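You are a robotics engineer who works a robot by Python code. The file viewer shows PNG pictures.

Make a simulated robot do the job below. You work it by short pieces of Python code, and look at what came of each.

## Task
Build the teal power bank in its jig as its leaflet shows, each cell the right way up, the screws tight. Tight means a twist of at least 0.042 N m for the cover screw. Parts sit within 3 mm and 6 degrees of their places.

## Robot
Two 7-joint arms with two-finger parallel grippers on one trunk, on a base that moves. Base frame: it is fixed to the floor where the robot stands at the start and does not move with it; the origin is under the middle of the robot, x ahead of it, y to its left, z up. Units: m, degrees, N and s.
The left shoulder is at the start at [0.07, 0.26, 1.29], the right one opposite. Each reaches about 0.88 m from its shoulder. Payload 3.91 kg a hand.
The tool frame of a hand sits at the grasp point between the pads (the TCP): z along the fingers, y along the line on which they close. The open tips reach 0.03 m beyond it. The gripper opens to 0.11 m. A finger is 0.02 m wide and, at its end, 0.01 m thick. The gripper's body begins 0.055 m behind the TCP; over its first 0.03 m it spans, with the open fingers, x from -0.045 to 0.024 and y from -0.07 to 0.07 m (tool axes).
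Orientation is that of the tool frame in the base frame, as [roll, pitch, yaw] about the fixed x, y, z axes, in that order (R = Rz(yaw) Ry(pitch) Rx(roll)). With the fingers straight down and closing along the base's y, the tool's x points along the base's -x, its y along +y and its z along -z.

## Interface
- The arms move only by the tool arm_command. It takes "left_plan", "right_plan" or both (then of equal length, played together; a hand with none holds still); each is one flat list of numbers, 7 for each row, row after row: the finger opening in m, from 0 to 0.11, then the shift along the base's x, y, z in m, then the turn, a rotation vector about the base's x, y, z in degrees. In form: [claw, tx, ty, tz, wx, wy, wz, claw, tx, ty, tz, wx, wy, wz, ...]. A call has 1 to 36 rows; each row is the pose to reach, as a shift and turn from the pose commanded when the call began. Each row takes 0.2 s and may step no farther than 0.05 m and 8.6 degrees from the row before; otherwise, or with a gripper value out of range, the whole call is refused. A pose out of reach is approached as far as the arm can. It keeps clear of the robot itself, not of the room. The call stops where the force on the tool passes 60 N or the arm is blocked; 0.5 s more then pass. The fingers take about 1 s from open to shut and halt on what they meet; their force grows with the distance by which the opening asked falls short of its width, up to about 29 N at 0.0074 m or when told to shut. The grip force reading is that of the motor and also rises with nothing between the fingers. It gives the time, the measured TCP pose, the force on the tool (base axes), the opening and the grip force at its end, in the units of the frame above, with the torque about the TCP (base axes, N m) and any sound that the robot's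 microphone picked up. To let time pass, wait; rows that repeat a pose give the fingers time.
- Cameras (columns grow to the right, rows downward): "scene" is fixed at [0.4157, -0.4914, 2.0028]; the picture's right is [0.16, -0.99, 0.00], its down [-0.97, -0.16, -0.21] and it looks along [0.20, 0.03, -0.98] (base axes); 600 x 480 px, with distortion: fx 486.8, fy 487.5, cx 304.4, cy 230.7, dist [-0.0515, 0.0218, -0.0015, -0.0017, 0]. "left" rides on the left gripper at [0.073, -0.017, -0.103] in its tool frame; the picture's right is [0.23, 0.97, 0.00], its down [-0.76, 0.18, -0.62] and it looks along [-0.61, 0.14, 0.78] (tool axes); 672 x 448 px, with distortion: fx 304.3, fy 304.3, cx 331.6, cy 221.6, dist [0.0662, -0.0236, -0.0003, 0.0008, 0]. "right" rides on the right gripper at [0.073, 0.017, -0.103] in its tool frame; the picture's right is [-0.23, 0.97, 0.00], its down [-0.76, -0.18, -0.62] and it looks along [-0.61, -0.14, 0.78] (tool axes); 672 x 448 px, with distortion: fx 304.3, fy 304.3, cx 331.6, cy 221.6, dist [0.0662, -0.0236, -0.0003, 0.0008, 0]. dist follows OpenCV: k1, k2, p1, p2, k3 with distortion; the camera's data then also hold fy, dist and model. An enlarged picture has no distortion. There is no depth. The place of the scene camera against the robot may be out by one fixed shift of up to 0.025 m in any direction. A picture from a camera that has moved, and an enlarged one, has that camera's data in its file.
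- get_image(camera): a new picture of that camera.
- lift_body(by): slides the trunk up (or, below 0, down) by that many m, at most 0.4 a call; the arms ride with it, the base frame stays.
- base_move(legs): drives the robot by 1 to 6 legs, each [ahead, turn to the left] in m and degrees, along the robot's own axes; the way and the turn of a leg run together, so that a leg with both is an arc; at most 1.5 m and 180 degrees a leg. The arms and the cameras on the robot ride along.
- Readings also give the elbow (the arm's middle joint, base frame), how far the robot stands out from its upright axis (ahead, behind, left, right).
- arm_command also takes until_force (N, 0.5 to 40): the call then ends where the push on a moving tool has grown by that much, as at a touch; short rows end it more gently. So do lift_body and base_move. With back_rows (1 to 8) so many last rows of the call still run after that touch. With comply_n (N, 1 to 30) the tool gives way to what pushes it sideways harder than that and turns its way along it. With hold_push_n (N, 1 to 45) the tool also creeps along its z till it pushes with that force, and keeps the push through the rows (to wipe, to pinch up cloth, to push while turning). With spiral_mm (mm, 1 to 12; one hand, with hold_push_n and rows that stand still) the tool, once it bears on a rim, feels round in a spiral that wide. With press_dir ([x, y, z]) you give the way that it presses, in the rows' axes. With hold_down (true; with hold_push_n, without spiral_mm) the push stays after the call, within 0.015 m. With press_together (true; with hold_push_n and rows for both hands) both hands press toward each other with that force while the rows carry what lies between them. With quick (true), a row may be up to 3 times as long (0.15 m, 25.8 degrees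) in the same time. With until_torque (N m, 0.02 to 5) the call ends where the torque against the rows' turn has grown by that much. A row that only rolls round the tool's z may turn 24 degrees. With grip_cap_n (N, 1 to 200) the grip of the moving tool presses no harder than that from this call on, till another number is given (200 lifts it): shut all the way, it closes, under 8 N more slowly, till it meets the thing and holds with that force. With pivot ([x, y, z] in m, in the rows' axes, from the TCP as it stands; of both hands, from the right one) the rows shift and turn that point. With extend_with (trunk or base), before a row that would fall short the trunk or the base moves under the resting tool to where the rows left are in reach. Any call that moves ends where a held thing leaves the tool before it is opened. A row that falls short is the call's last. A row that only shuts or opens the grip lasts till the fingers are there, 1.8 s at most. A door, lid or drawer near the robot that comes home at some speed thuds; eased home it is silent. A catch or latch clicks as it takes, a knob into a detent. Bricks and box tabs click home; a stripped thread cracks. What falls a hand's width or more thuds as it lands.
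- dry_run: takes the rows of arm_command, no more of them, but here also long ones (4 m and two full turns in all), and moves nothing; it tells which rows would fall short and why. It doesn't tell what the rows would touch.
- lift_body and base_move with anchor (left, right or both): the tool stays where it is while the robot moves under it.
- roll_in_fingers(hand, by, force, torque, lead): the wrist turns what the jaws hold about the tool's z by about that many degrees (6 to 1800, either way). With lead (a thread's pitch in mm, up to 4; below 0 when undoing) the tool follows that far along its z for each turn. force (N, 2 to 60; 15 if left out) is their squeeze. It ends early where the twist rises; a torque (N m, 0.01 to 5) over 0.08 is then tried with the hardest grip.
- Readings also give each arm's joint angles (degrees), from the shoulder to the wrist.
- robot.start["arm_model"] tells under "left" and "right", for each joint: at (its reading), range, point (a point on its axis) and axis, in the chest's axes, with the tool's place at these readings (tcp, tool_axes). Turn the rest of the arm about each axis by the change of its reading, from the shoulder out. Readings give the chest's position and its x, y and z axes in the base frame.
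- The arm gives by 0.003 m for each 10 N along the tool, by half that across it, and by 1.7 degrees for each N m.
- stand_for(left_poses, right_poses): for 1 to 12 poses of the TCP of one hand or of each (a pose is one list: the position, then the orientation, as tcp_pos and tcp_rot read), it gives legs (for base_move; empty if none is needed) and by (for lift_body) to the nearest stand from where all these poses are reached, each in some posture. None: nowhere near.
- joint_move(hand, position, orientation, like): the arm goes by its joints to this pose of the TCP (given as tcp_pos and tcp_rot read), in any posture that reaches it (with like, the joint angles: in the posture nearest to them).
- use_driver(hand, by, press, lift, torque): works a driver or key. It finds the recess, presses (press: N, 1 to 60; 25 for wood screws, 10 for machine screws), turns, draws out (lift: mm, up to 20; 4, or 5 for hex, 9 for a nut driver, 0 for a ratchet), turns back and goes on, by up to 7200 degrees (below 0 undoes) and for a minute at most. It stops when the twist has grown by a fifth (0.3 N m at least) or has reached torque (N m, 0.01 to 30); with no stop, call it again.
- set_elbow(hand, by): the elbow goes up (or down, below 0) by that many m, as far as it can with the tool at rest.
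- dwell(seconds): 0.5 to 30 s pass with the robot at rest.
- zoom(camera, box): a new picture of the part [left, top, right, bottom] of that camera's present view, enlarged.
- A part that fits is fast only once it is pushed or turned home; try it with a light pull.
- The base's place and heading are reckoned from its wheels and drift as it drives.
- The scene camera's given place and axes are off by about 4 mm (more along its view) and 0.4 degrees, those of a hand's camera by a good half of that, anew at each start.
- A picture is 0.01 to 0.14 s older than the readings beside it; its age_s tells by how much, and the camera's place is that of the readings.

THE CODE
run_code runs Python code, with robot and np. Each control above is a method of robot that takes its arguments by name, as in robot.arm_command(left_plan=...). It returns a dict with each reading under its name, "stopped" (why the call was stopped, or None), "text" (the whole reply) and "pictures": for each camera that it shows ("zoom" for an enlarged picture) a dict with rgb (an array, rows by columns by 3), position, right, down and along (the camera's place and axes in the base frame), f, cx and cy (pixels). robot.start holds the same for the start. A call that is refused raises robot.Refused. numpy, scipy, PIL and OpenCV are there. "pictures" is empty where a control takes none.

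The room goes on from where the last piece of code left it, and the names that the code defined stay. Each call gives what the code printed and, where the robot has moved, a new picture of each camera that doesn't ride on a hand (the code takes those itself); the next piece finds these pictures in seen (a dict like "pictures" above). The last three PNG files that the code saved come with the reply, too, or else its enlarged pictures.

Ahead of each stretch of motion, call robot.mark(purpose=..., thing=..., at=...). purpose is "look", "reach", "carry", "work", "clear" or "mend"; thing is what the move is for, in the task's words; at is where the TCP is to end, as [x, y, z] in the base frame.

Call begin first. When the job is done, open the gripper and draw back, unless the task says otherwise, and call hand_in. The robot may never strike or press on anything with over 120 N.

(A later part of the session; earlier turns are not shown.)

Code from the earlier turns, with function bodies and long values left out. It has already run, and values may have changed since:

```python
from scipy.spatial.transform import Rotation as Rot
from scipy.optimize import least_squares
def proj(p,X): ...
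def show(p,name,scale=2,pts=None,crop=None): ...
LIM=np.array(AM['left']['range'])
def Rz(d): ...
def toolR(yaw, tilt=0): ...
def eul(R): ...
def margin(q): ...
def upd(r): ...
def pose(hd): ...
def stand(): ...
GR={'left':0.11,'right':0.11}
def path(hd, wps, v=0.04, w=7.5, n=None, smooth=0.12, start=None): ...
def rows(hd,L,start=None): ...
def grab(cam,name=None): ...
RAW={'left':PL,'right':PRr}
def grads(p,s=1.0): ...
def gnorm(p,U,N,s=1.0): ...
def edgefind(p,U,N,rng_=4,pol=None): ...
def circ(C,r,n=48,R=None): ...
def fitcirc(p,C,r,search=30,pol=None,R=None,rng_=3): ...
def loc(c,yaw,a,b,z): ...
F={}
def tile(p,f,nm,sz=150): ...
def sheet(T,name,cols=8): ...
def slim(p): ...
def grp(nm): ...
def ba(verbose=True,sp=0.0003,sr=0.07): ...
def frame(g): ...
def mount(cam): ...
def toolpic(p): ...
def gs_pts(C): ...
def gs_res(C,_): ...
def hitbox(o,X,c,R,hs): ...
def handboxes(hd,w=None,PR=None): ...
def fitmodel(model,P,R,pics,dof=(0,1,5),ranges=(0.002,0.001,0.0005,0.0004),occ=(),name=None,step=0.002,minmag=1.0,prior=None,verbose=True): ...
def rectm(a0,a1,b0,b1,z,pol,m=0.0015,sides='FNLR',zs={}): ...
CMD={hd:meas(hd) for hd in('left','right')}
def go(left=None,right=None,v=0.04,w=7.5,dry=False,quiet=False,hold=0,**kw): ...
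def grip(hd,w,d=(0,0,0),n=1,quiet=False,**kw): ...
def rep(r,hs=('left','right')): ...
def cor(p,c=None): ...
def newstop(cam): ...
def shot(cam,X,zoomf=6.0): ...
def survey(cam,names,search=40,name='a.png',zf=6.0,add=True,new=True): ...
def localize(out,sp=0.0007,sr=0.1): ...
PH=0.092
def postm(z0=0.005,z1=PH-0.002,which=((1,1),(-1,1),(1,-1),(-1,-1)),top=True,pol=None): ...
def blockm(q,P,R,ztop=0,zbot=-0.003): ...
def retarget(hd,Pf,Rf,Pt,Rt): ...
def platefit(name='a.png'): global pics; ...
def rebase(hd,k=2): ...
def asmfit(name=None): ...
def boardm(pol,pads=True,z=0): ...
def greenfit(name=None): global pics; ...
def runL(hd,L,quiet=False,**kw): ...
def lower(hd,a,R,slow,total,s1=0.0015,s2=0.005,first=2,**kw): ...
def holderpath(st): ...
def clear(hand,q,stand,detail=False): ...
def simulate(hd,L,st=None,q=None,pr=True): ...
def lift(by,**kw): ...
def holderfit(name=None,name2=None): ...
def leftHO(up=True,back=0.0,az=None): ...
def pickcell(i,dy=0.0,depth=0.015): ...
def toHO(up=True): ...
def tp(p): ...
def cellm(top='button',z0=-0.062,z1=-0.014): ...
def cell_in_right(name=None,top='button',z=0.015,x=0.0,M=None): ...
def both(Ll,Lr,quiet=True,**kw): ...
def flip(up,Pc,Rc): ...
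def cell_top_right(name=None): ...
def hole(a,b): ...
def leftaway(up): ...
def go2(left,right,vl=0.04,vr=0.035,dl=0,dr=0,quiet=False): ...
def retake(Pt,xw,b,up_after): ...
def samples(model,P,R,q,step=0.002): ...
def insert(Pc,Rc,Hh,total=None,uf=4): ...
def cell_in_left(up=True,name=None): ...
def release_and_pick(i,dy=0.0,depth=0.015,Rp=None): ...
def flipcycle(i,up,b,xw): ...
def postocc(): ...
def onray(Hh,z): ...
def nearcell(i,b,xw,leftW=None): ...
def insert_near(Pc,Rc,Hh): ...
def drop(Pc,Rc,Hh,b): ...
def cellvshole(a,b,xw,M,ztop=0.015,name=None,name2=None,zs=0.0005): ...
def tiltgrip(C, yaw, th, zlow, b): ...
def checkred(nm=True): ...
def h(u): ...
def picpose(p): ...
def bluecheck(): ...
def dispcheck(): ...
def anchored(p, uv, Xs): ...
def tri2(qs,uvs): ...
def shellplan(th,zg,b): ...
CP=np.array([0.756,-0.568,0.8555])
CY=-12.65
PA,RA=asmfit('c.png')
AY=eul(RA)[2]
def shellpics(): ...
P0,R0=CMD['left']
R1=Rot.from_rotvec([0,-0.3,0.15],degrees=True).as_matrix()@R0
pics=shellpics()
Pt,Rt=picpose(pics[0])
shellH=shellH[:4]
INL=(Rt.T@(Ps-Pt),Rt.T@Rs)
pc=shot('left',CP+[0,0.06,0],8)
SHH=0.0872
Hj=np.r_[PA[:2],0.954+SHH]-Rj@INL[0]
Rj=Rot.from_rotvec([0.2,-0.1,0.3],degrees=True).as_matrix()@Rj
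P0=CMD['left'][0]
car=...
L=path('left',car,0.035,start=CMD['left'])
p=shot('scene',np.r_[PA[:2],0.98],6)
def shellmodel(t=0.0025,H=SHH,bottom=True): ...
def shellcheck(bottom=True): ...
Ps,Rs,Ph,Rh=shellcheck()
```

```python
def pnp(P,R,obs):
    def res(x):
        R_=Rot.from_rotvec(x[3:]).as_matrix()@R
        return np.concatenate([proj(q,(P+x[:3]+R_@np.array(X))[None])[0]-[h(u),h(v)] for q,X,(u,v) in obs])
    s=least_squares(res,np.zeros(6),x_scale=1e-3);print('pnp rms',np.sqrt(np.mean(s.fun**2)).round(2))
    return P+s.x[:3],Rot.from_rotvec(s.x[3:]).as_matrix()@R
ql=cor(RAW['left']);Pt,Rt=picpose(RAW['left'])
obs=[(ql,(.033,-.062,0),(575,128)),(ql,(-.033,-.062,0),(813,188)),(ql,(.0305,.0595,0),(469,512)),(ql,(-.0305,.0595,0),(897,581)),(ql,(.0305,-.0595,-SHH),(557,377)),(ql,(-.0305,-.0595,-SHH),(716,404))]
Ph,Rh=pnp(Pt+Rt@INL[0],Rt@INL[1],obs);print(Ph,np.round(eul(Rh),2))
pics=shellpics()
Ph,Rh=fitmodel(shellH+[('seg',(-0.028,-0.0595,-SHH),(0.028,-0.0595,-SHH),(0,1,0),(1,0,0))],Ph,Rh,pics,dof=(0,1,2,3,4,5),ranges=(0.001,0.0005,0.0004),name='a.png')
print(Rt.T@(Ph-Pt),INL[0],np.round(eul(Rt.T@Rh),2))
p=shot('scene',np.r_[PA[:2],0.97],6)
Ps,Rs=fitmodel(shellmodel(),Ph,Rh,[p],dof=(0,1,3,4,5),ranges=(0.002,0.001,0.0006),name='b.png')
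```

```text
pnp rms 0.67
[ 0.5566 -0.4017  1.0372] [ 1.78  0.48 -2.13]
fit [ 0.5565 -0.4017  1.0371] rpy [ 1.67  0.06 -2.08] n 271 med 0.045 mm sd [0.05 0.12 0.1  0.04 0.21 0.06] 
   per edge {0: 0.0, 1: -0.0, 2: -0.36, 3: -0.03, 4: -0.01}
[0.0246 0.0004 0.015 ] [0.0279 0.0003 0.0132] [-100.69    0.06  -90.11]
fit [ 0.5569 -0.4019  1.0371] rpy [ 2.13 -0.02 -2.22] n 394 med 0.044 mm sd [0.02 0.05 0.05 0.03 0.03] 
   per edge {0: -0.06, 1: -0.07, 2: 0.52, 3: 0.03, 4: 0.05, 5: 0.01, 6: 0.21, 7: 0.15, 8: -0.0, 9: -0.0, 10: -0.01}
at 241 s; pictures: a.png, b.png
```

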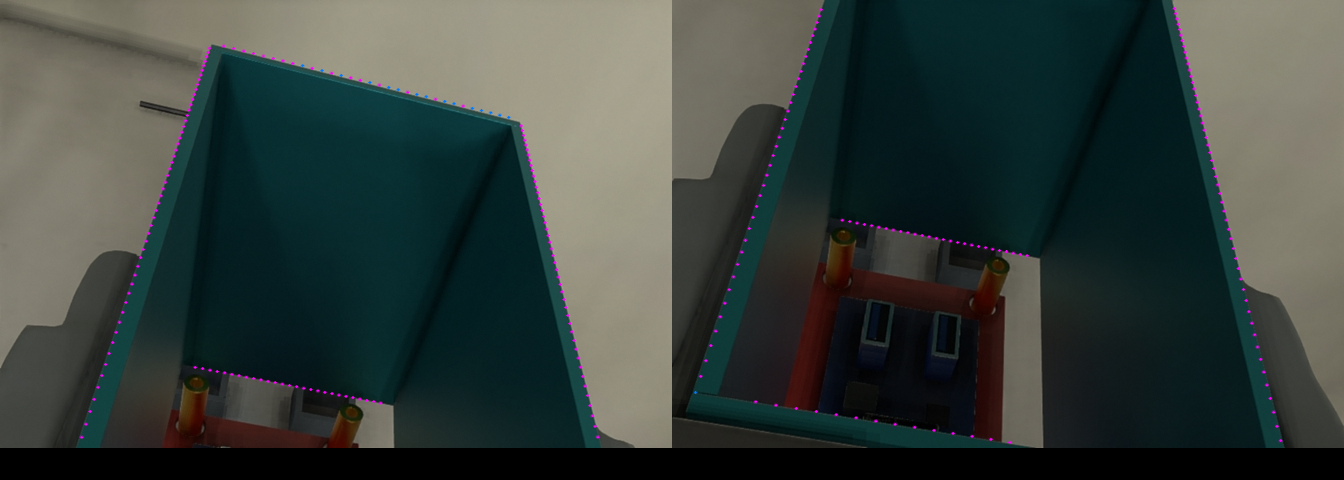

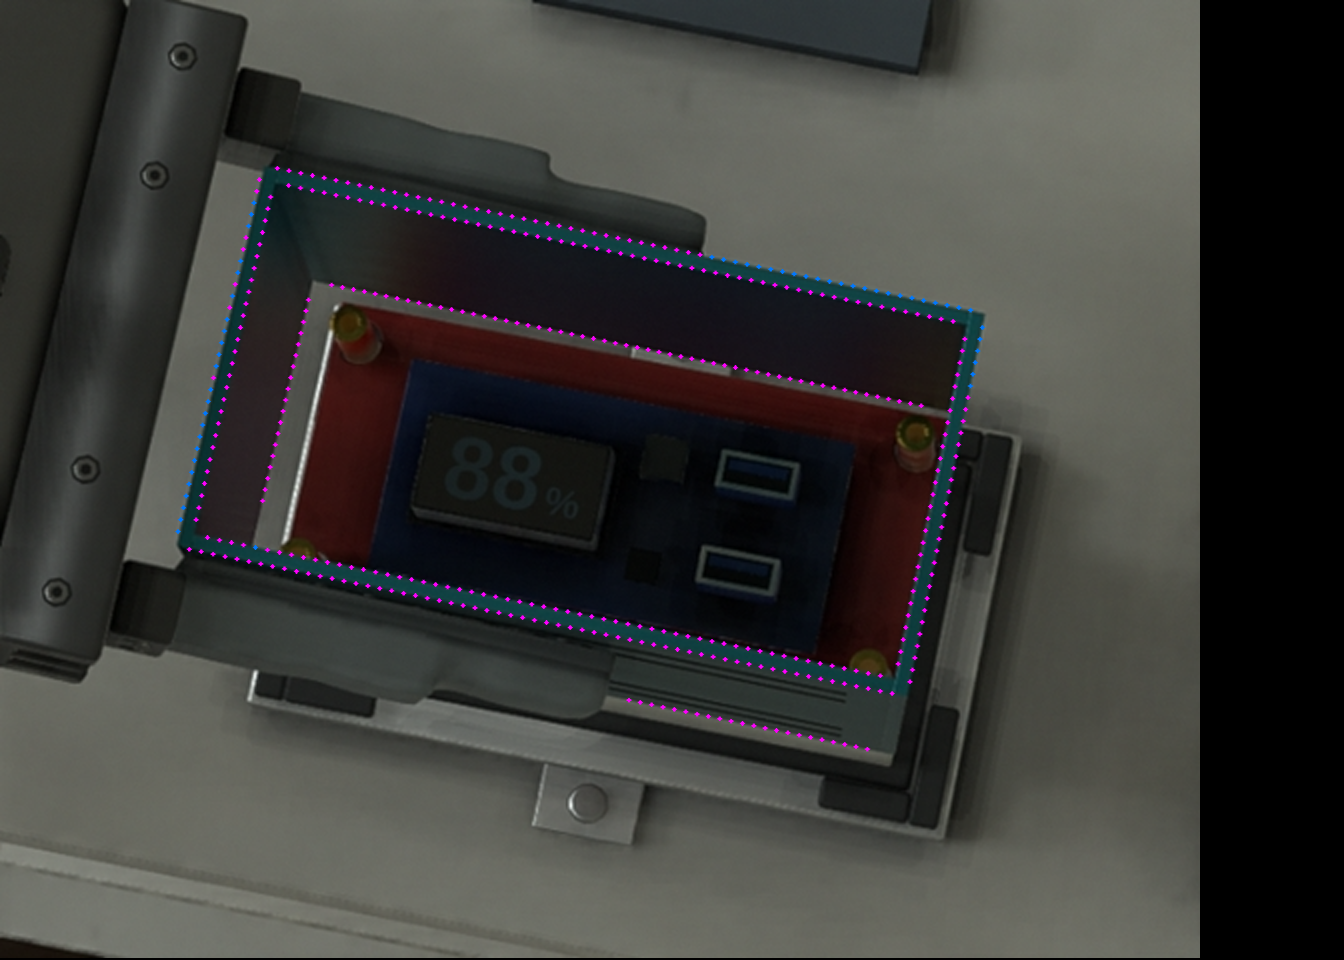

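```python
INL=(Rt.T@(Ph-Pt),Rt.T@Rh)
Rm_=Rot.from_euler('xyz',[1.95,0.0,eul(Rs)[2]],degrees=True).as_matrix()
Pn,Rn=retarget('left',Ps,Rm_,np.r_[PA[:2]+[-0.0003,0],Ps[2]],RA);print(Pn-CMD['left'][0])
P0,R0=CMD['left'];g=GR['left']
L=[(P0+(Pn-P0)*0.5,Rot.from_rotvec(Rot.from_matrix(Rn@R0.T).as_rotvec()*0.5).as_matrix()@R0,g),(Pn-[0,0,0.001],Rn,g)]+[(Pn-[0,0,d],Rn,g) for d in (0.005,0.010,0.014,0.016)]
r=runL('left',L,until_force=4)
def shellcheck(bottom=True):
    global INL
    newstop('left');pics=shellpics();Pt,Rt=picpose(pics[0])
    Ph,Rh=fitmodel(shellH+([('seg',(-0.028,-0.0595,-SHH),(0.028,-0.0595,-SHH),(0,1,0),(1,0,0))] if bottom else []),Pt+Rt@INL[0],Rt@INL[1],pics,dof=(0,1,2,3,4,5),ranges=(0.002,0.001,0.0005,0.0004),name='a.png')
    INL=(Rt.T@(Ph-Pt),Rt.T@Rh);print('in hand',INL[0],np.round(eul(INL[1]),2))
    p=shot('scene',np.r_[PA[:2],0.97],6)
    Ps,Rs=fitmodel(shellmodel(bottom=bottom),Ph,Rh,[p],dof=(0,1,3,4,5) if bottom else (0,1,5),ranges=(0.0015,0.001,0.0006),name='b.png')
    print('top-asm mm',((Ps-PA)*1e3)[:2].round(2),'bottom-asm',((Ps+Rs@[0,0,-SHH]-PA)*1e3)[:2].round(2),'bottom z',round(Ps[2]-SHH,4),'yaw',round(eul(Rs)[2]-AY,2))
    return Ps,Rs,Ph,Rh
Ps,Rs,Ph,Rh=shellcheck()
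```

```text
[ 0.0028  0.0014 -0.0007]
left meas-cmd [-3.55 -1.87  0.51 -0.3  -0.02 -0.43]
t 242.1 stopped: None
  left [0.5604, -0.3813, 1.0007] [-177.9, -79.4, -93.8] F [0.7, 0.2, -1.7] M [0.06, 0.0, 0.01] w 0.0654 g 28.8
     q [54.9, 8.3, -97.5, 93.6, 3.0, -7.5, -125.2] {'shelf': 0.156, 'back': 0.302, 'wall': 0.504, 'bench': 0.131}
fit [ 0.5604 -0.3998  1.0206] rpy [ 0.17 -0.37 -1.67] n 258 med 0.014 mm sd [0.04 0.12 0.07 0.05 0.16 0.05] 
   per edge {0: -0.01, 1: -0.0, 2: 0.01, 3: 0.01, 4: 0.16}
in hand [0.0245 0.0004 0.0147] [-100.4     0.    -90.05]
fit [ 0.5605 -0.3991  1.0206] rpy [-1.15 -0.42 -1.98] n 374 med 0.039 mm sd [0.02 0.04 0.05 0.03 0.03] 
   per edge {0: 0.01, 1: 0.02, 3: -0.1, 4: 0.0, 5: -0.0, 6: -0.0, 7: -0.15, 8: -0.0, 9: 0.01, 10: 0.09}
top-asm mm [0.37 0.69] bottom-asm [ 0.94 -1.08] bottom z 0.9334 yaw -0.06
at 242 s; pictures: scene, a.png, b.png
```

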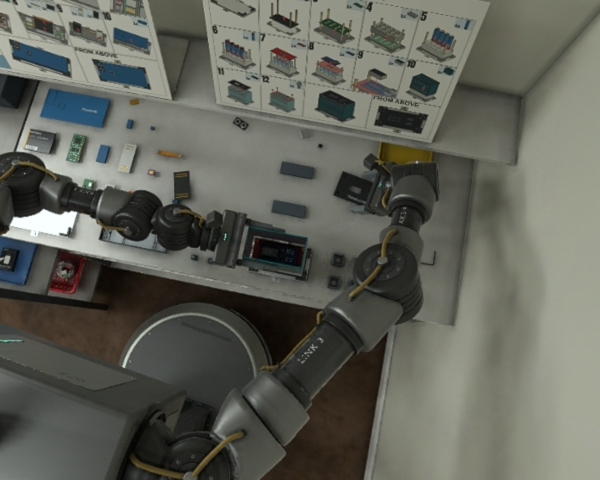

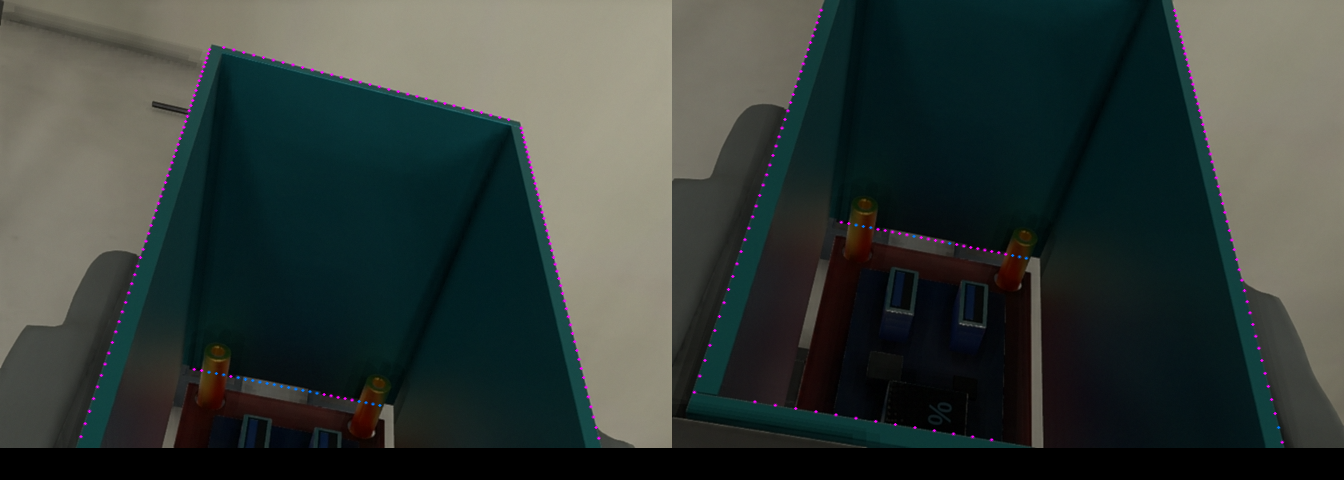

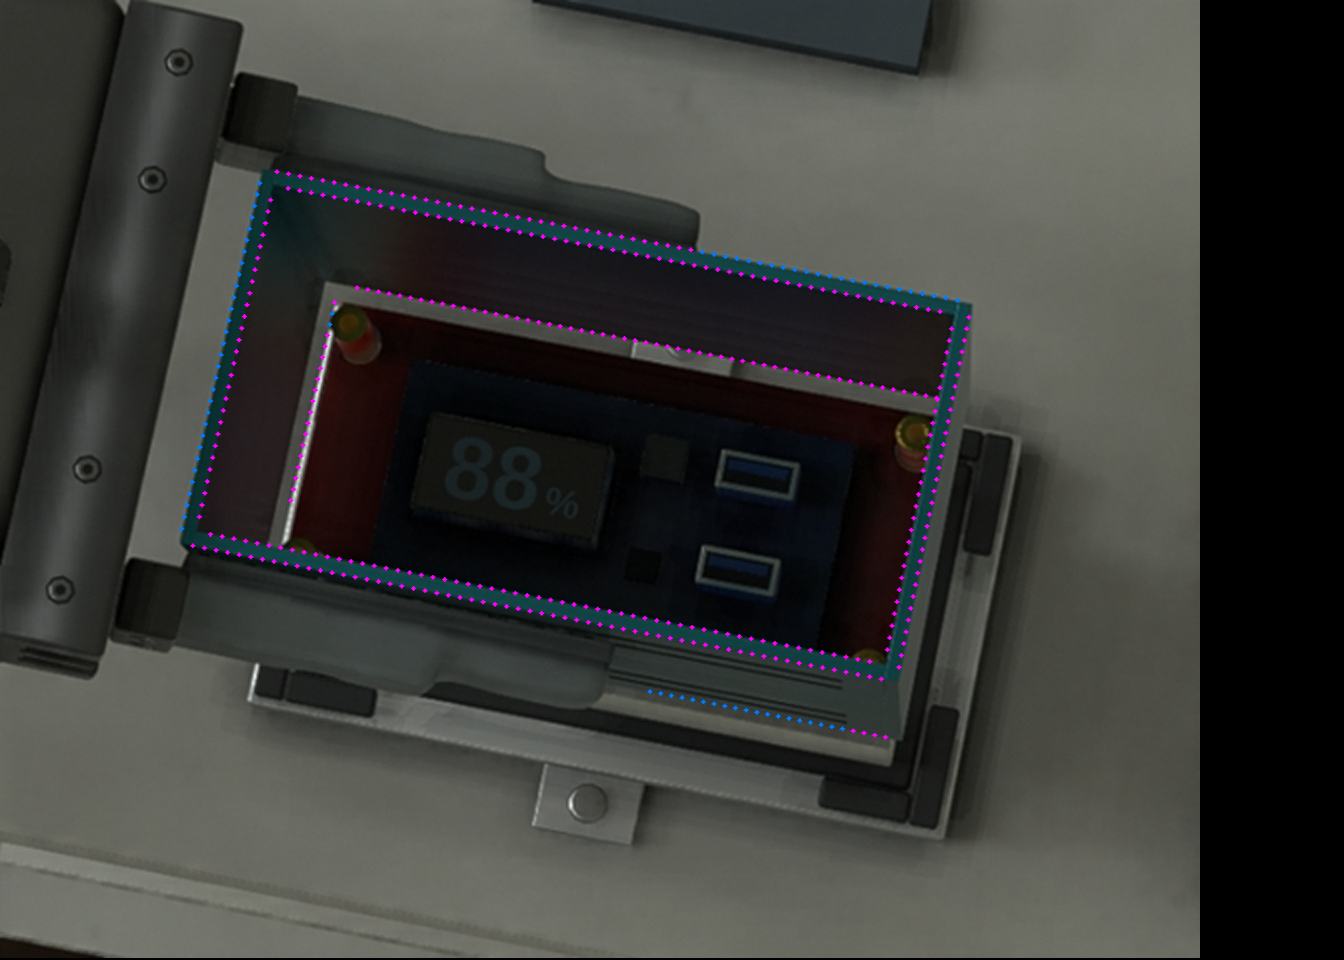

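```python
Rm_=Rot.from_euler('xyz',[0.22,-0.40,eul(Rs)[2]],degrees=True).as_matrix()
Pn,Rn=retarget('left',Ps,Rm_,np.r_[PA[:2]+[0.0001,0.0001],Ps[2]-0.001],RA);print(Pn-CMD['left'][0])
r=lower('left',Pn,Rn,0.006,0.078,s1=0.002,s2=0.005,first=2,until_force=5)
Ps,Rs,Ph,Rh=shellcheck(False)
```

```text
[-0.0004 -0.0007 -0.0011]
t 246.7 stopped: stopped in row 20 (left hand): the force on the tool changed by as much as was asked; the commanded pose now lies on the row's line, as far along as the tool got
  left [0.5623, -0.3809, 0.9254] [-179.8, -79.6, -91.8] F [-0.4, 0.3, -1.0] M [0.02, -0.02, 0.0] w 0.0654 g 28.4
     q [48.6, 5.9, -99.9, 81.3, 6.8, 2.2, -129.7] {'shelf': 0.188, 'back': 0.309, 'wall': 0.503, 'bench': 0.056}
fit [ 0.5611 -0.4003  0.9474] rpy [-0.06  0.09 -1.53] n 216 med 0.010 mm sd [0.04 0.13 0.08 0.06 0.19 0.05] 
   per edge {0: -0.01, 1: 0.0, 2: -0.0, 3: 0.01}
in hand [0.0245 0.0004 0.0148] [-100.42    0.01  -90.09]
fit [ 0.5614 -0.3996  0.9474] rpy [-0.06  0.09 -1.76] n 311 med 0.049 mm sd [0.02 0.04 0.04] 
   per edge {0: -0.07, 1: -0.01, 2: 0.4, 3: -0.01, 4: -0.02, 5: 0.0, 6: 0.25, 7: -0.02}
top-asm mm [1.32 0.18] bottom-asm [1.18 0.1 ] bottom z 0.8602 yaw 0.16
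at 247 s; pictures: scene, a.png, b.png
```

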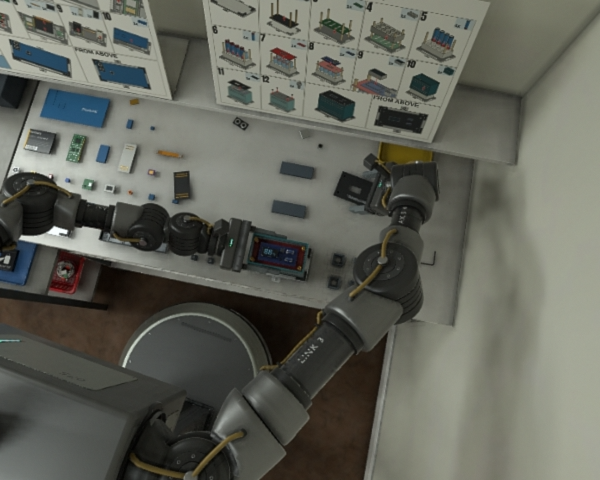

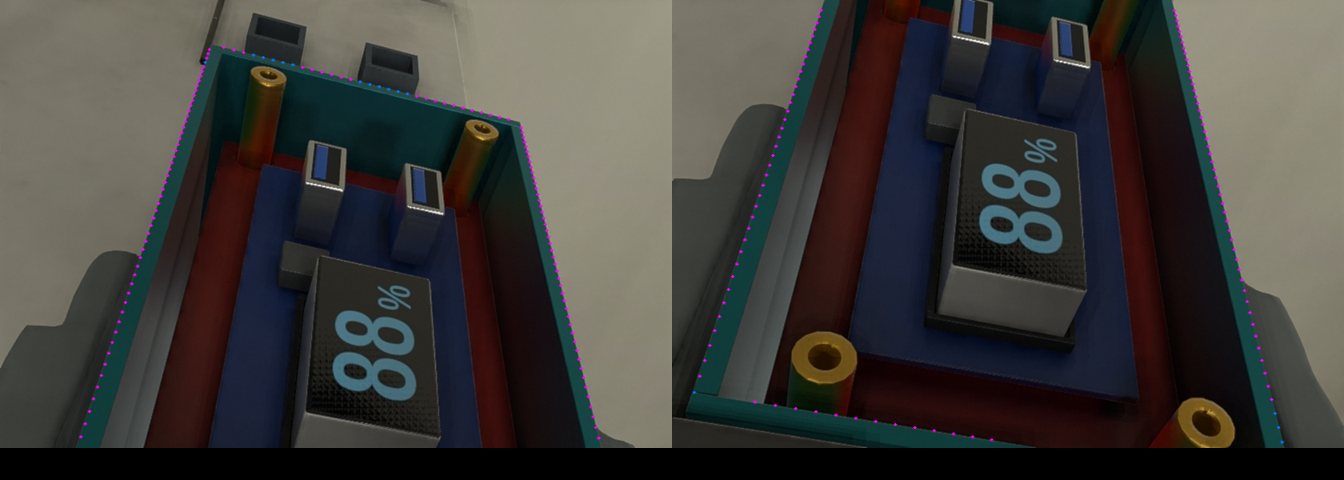

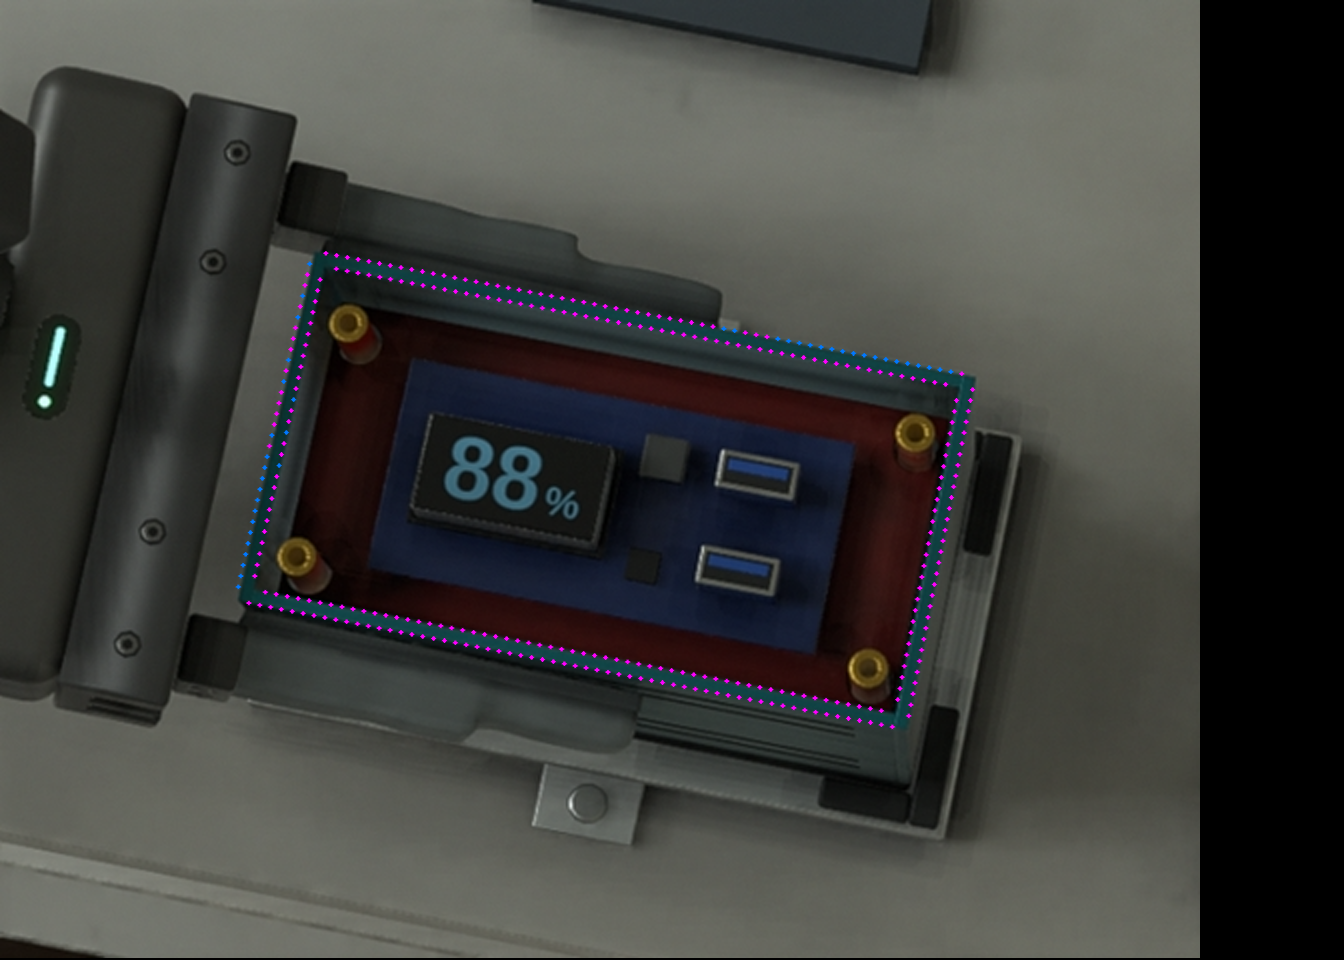

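```python
def shellposts():
    Pt,Rt=picpose(RAW['left'])
    pics=[shot('left',loc(PA,AY,0,-0.053,0.948),4.5),shot('left',loc(PA,AY,0.022,0.053,0.948),5),shot('left',loc(PA,AY,-0.022,0.053,0.948),5)]
    Pp,Rp=fitmodel(postm(0,0),PA,RA,pics,dof=(0,1,2,5),ranges=(0.0012,0.0007,0.0004),name='a.png')
    Ph,Rh=Pt+Rt@INL[0],Rt@INL[1]
    print('hand cam: shell-posts',((Ph-Pp-[0,0,PH])*1e3).round(2),'yaw',round(eul(Rh)[2]-eul(Rp)[2],2))
    p=shot('scene',np.r_[PA[:2],0.95],6)
    Pq,Rq=fitmodel(postm(0,0),PA,RA,[p],ranges=(0.001,0.0006),verbose=False)
    Ps,Rs=fitmodel(shellmodel(bottom=False)[4:],np.r_[Ph[:2],0.9475],Rz(eul(Rh)[2]),[p],ranges=(0.0015,0.0008,0.0006),name='b.png',verbose=False)
    print('scene: posts',Pq,round(eul(Rq)[2],2),'shell-posts',((Ps-Pq)*1e3)[:2].round(2),'yaw',round(eul(Rs)[2]-eul(Rq)[2],2))
    return Pq,Rq,Ps,Rs
Pq,Rq,Ps,Rs=shellposts()
```

```text
fit [ 0.5599 -0.4     0.8563] rpy [ 0.    0.   -1.73] n 106 med 0.029 mm sd [0.06 0.11 0.08 0.05] 
   per edge {0: 0.04, 1: 0.04, 2: 0.02, 3: -0.0}
hand cam: shell-posts [ 1.25 -0.24 -0.85] yaw 0.21
scene: posts [ 0.5601 -0.3998  0.856 ] -1.94 shell-posts [1.35 0.14] yaw 0.17
at 247 s; pictures: a.png, b.png
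```

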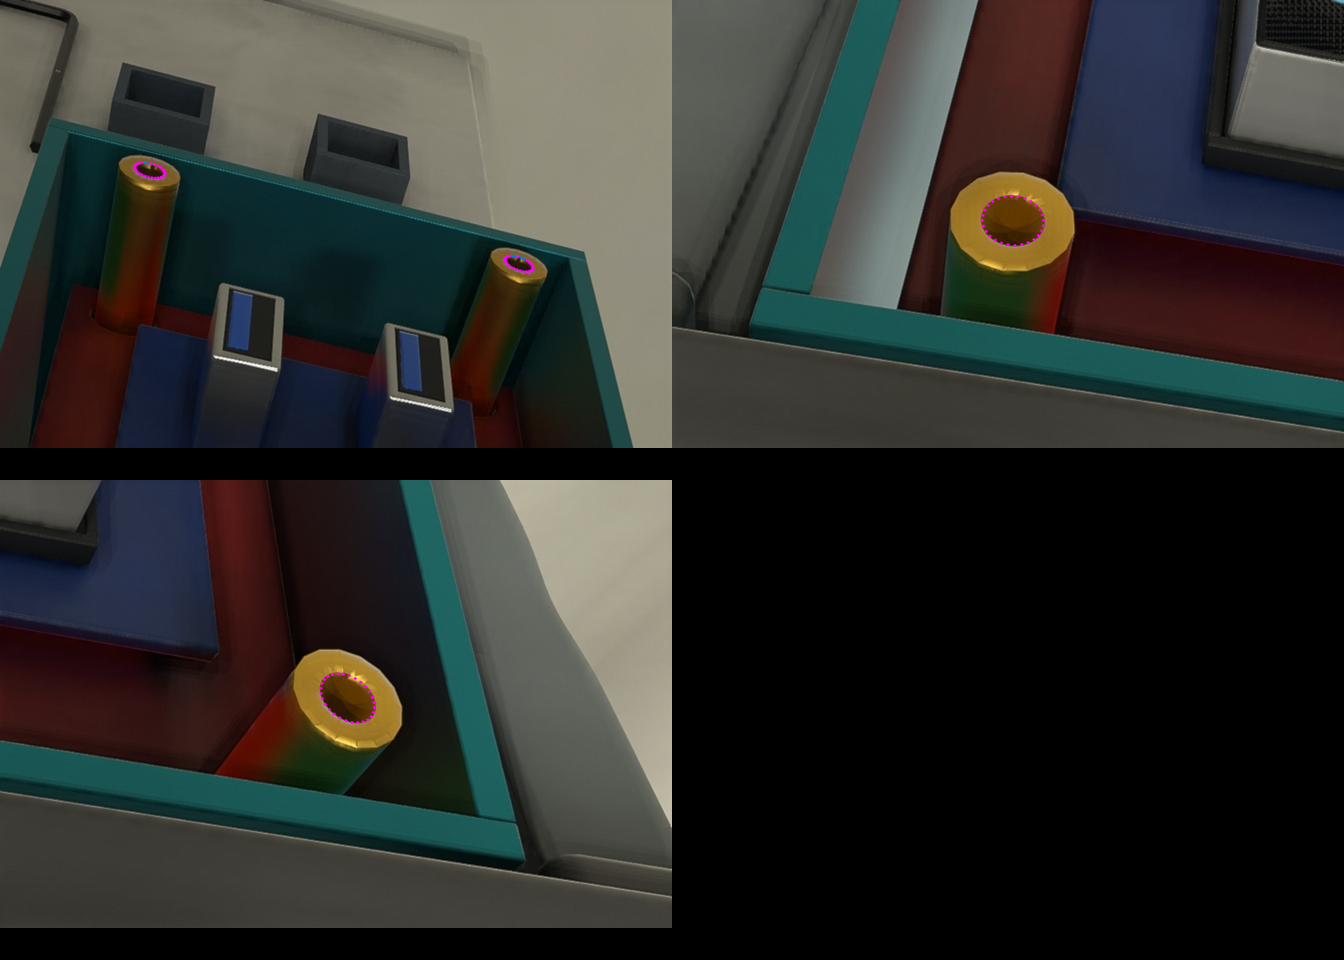

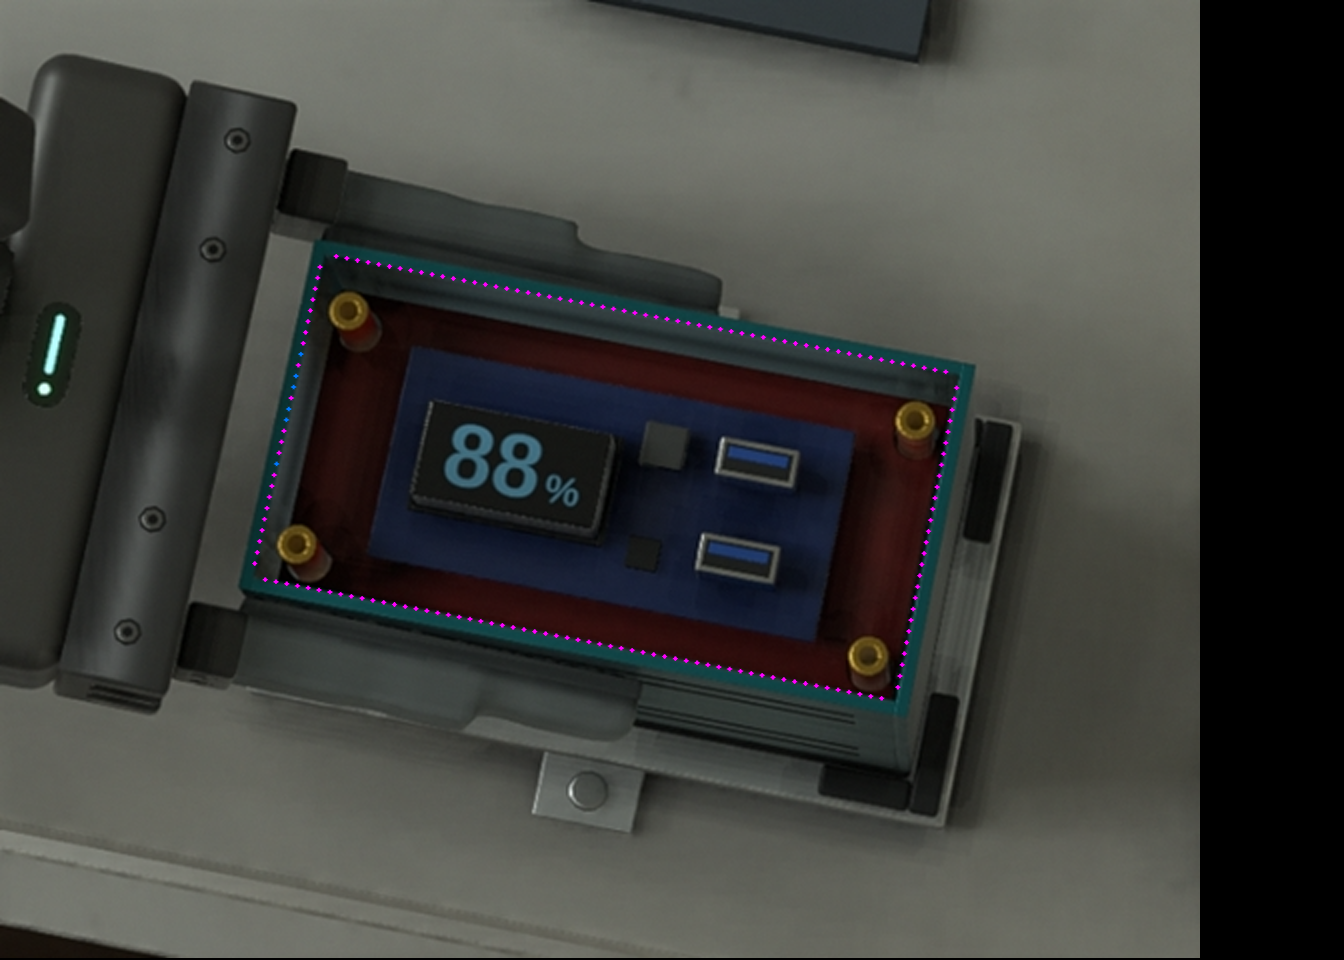

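```python
P0,R0=CMD['left']
r=go(left=[(P0+[-0.0012,0,0.0001],Rz(-0.15)@R0,None)],v=0.002,until_force=5)
newstop('left');Pq,Rq,Ps,Rs=shellposts()
```

```text
left meas-cmd [-0.02 -1.31  1.2  -0.18 -0.07 -0.21]
t 247.5 stopped: None
  left [0.5623, -0.3814, 0.9268] [-179.8, -79.5, -91.8] F [-0.5, -0.8, -1.3] M [0.03, -0.05, -0.02] w 0.0654 g 29.3
     q [48.5, 6.0, -99.9, 81.7, 6.9, 1.8, -129.9] {'shelf': 0.188, 'back': 0.31, 'wall': 0.503, 'bench': 0.057}
fit [ 0.5602 -0.3978  0.857 ] rpy [ 0.    0.   -1.73] n 67 med 0.063 mm sd [0.15 0.18 0.15 0.16] 
   per edge {0: 0.0, 1: 0.19, 2: -0.07, 3: 0.04}
hand cam: shell-posts [-0.49 -1.41 -2.77] yaw 0.17
scene: posts [ 0.5601 -0.3998  0.856 ] -1.94 shell-posts [-0.35  0.44] yaw 0.18
at 248 s; pictures: scene, a.png, b.png
```

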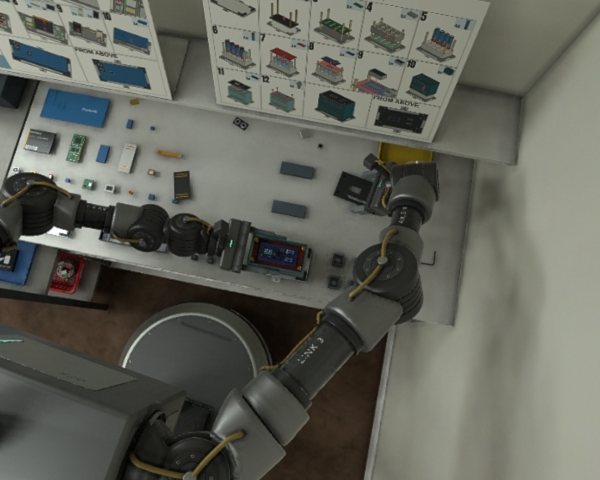

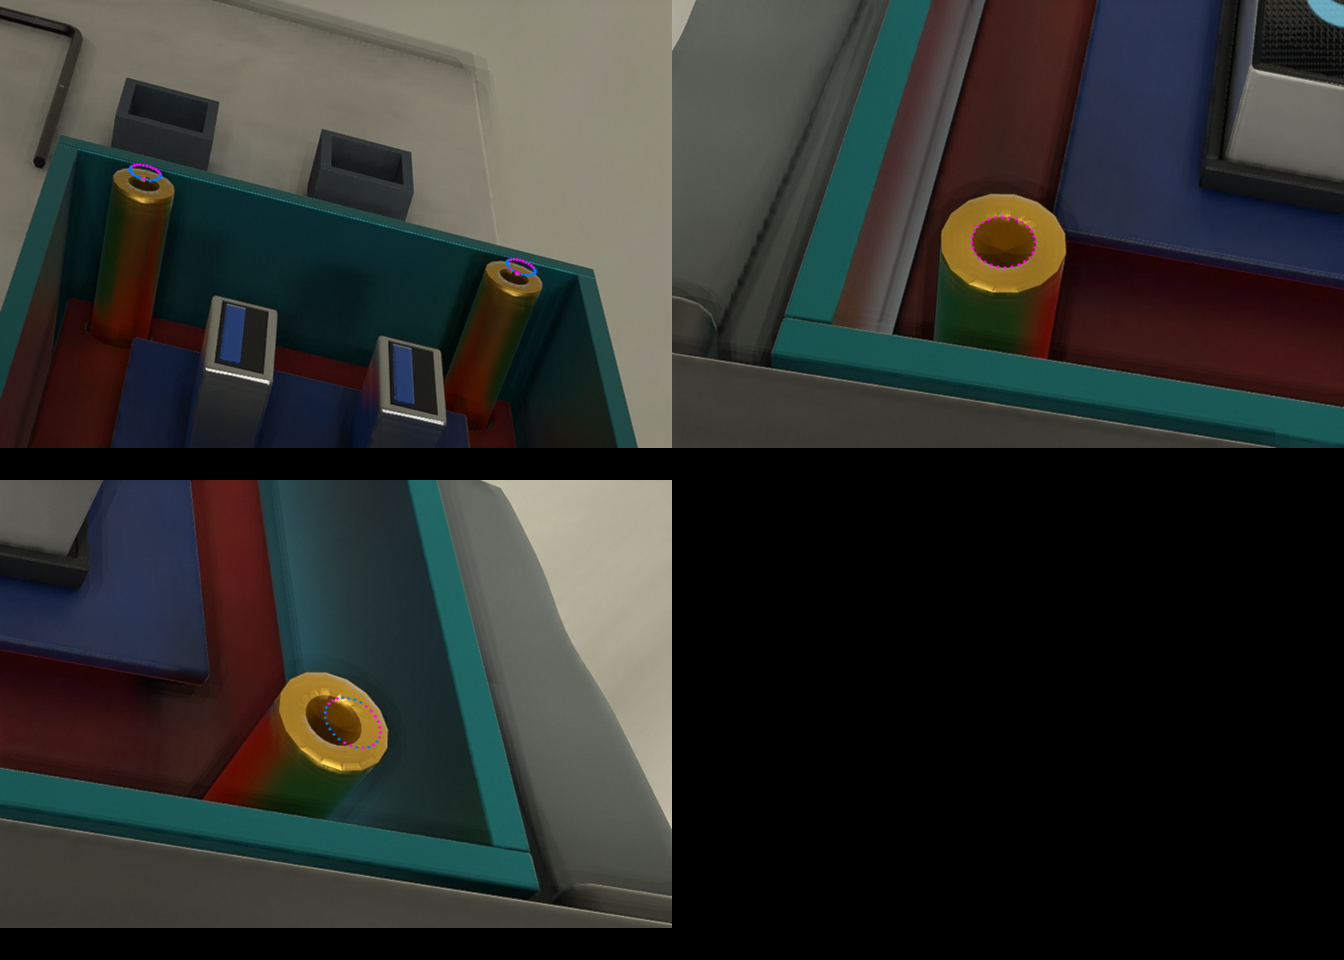

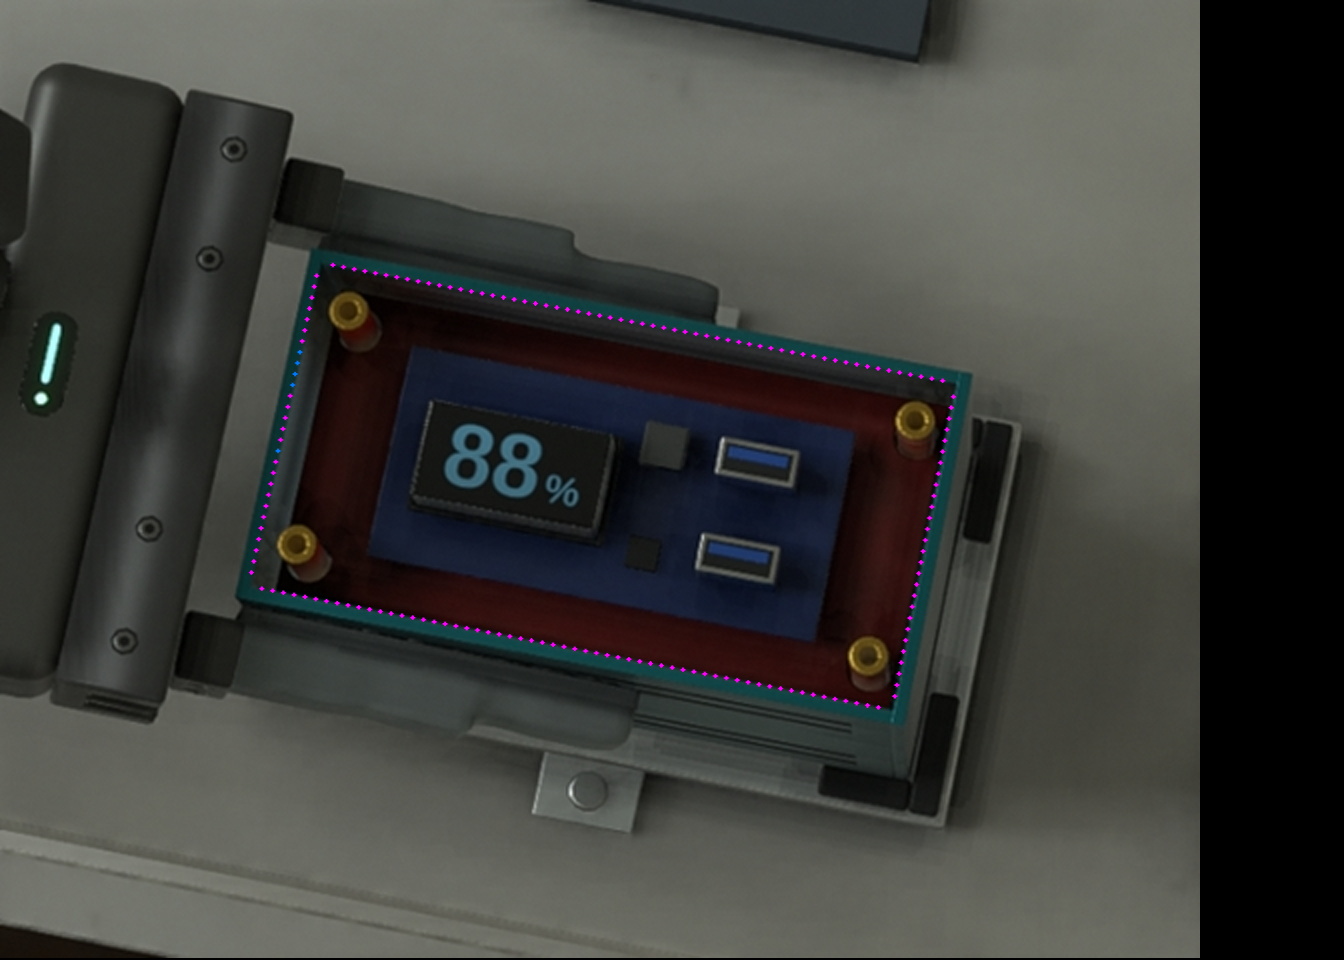

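```python
PA,RA=Pq,Rq;AY=eul(RA)[2];SHP,SHR=Ps.copy(),Rs.copy()
print(LIM.T)
SCR=[F['scr%d'%i][0] for i in range(4)];print(np.array(SCR))
POST=[loc(PA,AY,a*.022,b*.053,0.948) for a,b in[(1,1),(-1,-1),(-1,1),(1,-1)]];print(np.array(POST))
P0=CMD['left'][0]
for yw in (-130,-92,-50,0):
    RL=toolR(yw);w=[(P0+[0,0.07,0.02],None,0.08),((0.565,-0.24,0.97),toolR((yw-92)/2,40),0.05),(SCR[1]+[0,0,0.05],RL,0.02)]
    L=path('left',w,0.04,start=CMD['left']);print('yaw',yw,len(L));q1=simulate('left',L)
    for X in POST:
        L2=path('left',[(SCR[1]+[0,0,0.12],None,None),(X+[0,0,0.06],None,None),(X+[0,0,0.035],None,None)],0.04,start=L[-1][:2]);simulate('left',L2,q=q1)
```

```text
[[ -66.  -23. -147.    2.  -84. -115. -172.]
 [ 170.  147.  147.  144.   84.  115.  172.]]
[[ 0.5773 -0.2003  0.8674]
 [ 0.5759 -0.2403  0.8674]
 [ 0.5324 -0.1988  0.8674]
 [ 0.531  -0.2388  0.8674]]
[[ 0.5839 -0.3475  0.948 ]
 [ 0.5363 -0.452   0.948 ]
 [ 0.5399 -0.346   0.948 ]
 [ 0.5803 -0.4535  0.948 ]]
yaw -130 16
sim left [  90.  -15. -121.   88.  -60.    1. -108.] err 0.0000 min margin 8 {'shelf': 0.089, 'back': 0.235, 'wall': 0.487, 'bench': 0.059}
sim left [  82.  -23.  -94.   63.  -84.   -7. -125.] err 0.0173 min margin 0 {'shelf': 0.121, 'back': 0.267, 'wall': 0.397, 'bench': 0.129}
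sim left [  71.  -23.  -84.   54.  -84.   -8. -138.] err 0.1416 min margin 0 {'shelf': 0.115, 'back': 0.261, 'wall': 0.376, 'bench': 0.13}
sim left [  82.  -23.  -95.   72.  -84.   -7. -116.] err 0.0190 min margin 0 {'shelf': 0.121, 'back': 0.267, 'wall': 0.399, 'bench': 0.129}
sim left [  73.  -23.  -84.   49.  -84.   -9. -142.] err 0.1382 min margin 0 {'shelf': 0.092, 'back': 0.238, 'wall': 0.385, 'bench': 0.13}
yaw -92 15
sim left [  85.  -12. -113.   86.  -68.   -4.  -74.] err 0.0000 min margin 11 {'shelf': 0.092, 'back': 0.238, 'wall': 0.48, 'bench': 0.059}
sim left [ 82. -23. -94.  63. -84.  -7. -87.] err 0.0173 min margin 0 {'shelf': 0.116, 'back': 0.262, 'wall': 0.39, 'bench': 0.129}
sim left [  82.  -23. -106.   63.  -71.   13.  -88.] err 0.1384 min margin 0 {'shelf': 0.116, 'back': 0.262, 'wall': 0.368, 'bench': 0.13}
sim left [ 82. -23. -95.  72. -84.  -7. -78.] err 0.0190 min margin 0 {'shelf': 0.116, 'back': 0.262, 'wall': 0.391, 'bench': 0.129}
sim left [  83.  -23. -107.   59.  -71.   15.  -92.] err 0.1414 min margin 0 {'shelf': 0.116, 'back': 0.262, 'wall': 0.377, 'bench': 0.13}
yaw -50 16
sim left [  78.  -10. -103.   84.  -78.  -10.  -37.] err 0.0000 min margin 6 {'shelf': 0.099, 'back': 0.245, 'wall': 0.512, 'bench': 0.059}
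sim left [ 82. -23. -94.  63. -84.  -7. -45.] err 0.0173 min margin 0 {'shelf': 0.112, 'back': 0.258, 'wall': 0.422, 'bench': 0.129}
sim left [ 74. -23. -83.  67. -84. -19. -45.] err 0.1153 min margin 0 {'shelf': 0.116, 'back': 0.262, 'wall': 0.401, 'bench': 0.13}
sim left [ 82. -23. -95.  72. -84.  -7. -36.] err 0.0190 min margin 0 {'shelf': 0.116, 'back': 0.262, 'wall': 0.424, 'bench': 0.129}
sim left [ 74. -23. -88.  50. -84.  -2. -62.] err 0.1533 min margin 0 {'shelf': 0.097, 'back': 0.243, 'wall': 0.409, 'bench': 0.13}
yaw 0 20
sim left [ 74. -10. -97.  82. -84. -15.  11.] err 0.0000 min margin 0 {'shelf': 0.115, 'back': 0.254, 'wall': 0.513, 'bench': 0.059}
sim left [ 82. -23. -94.  63. -84.  -7.   5.] err 0.0173 min margin 0 {'shelf': 0.097, 'back': 0.243, 'wall': 0.435, 'bench': 0.129}
sim left [ 75. -23. -91.  57. -84.   0.  -4.] err 0.1508 min margin 0 {'shelf': 0.11, 'back': 0.254, 'wall': 0.411, 'bench': 0.13}
sim left [ 82. -23. -95.  72. -84.  -7.  14.] err 0.0190 min margin 0 {'shelf': 0.111, 'back': 0.254, 'wall': 0.436, 'bench': 0.129}
sim left [  83.  -23. -107.   59.  -71.   15.   -0.] err 0.1414 min margin 0 {'shelf': 0.083, 'back': 0.225, 'wall': 0.419, 'bench': 0.13}
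at 248 s; pictures: none, as the robot has not moved
```

```python
newstop('right')
coverH=rectm(-.033,.033,-.062,.062,-0.0002,(1,1,1),sides='FNL')+[(s[0],s[1],s[2],tuple(-np.array(s[3])),(1,1,1)) for s in rectm(-.007,.007,.003,.033,0,None,sides='R')]+[('circ',(a*.022,.053,0),0.0025,(1,1,1)) for a in(1,-1)]
pics=[shot('right',loc(CP,CY,0,b,0.855),3.3) for b in (0.04,-0.025)];Pt,Rt=picpose(pics[0])
Pc,Rc_=fitmodel(coverH,CP,Rz(CY),pics,dof=(0,1,2,5),occ=handboxes('right',PR=(Pt,Rt)),name='a.png',ranges=(0.003,0.0015,0.0007,0.0004),minmag=0.5)
print(Pt,CMD['right'][0],np.round(eul(Rt),2))
show(pics[0],'b.png',2)
```

```text
fit [ 0.757  -0.5699  0.8592] rpy [  0.     0.   -12.64] n 134 med 0.017 mm sd [0.04 0.09 0.19 0.07] 
   per edge {0: -0.01, 1: -0.0, 2: -0.01, 4: -0.08, 5: -0.16}
[ 0.7451 -0.5753  0.8995] [ 0.7426 -0.5742  0.8996] [-179.75  -29.79   77.54]
at 248 s; pictures: a.png, b.png
```

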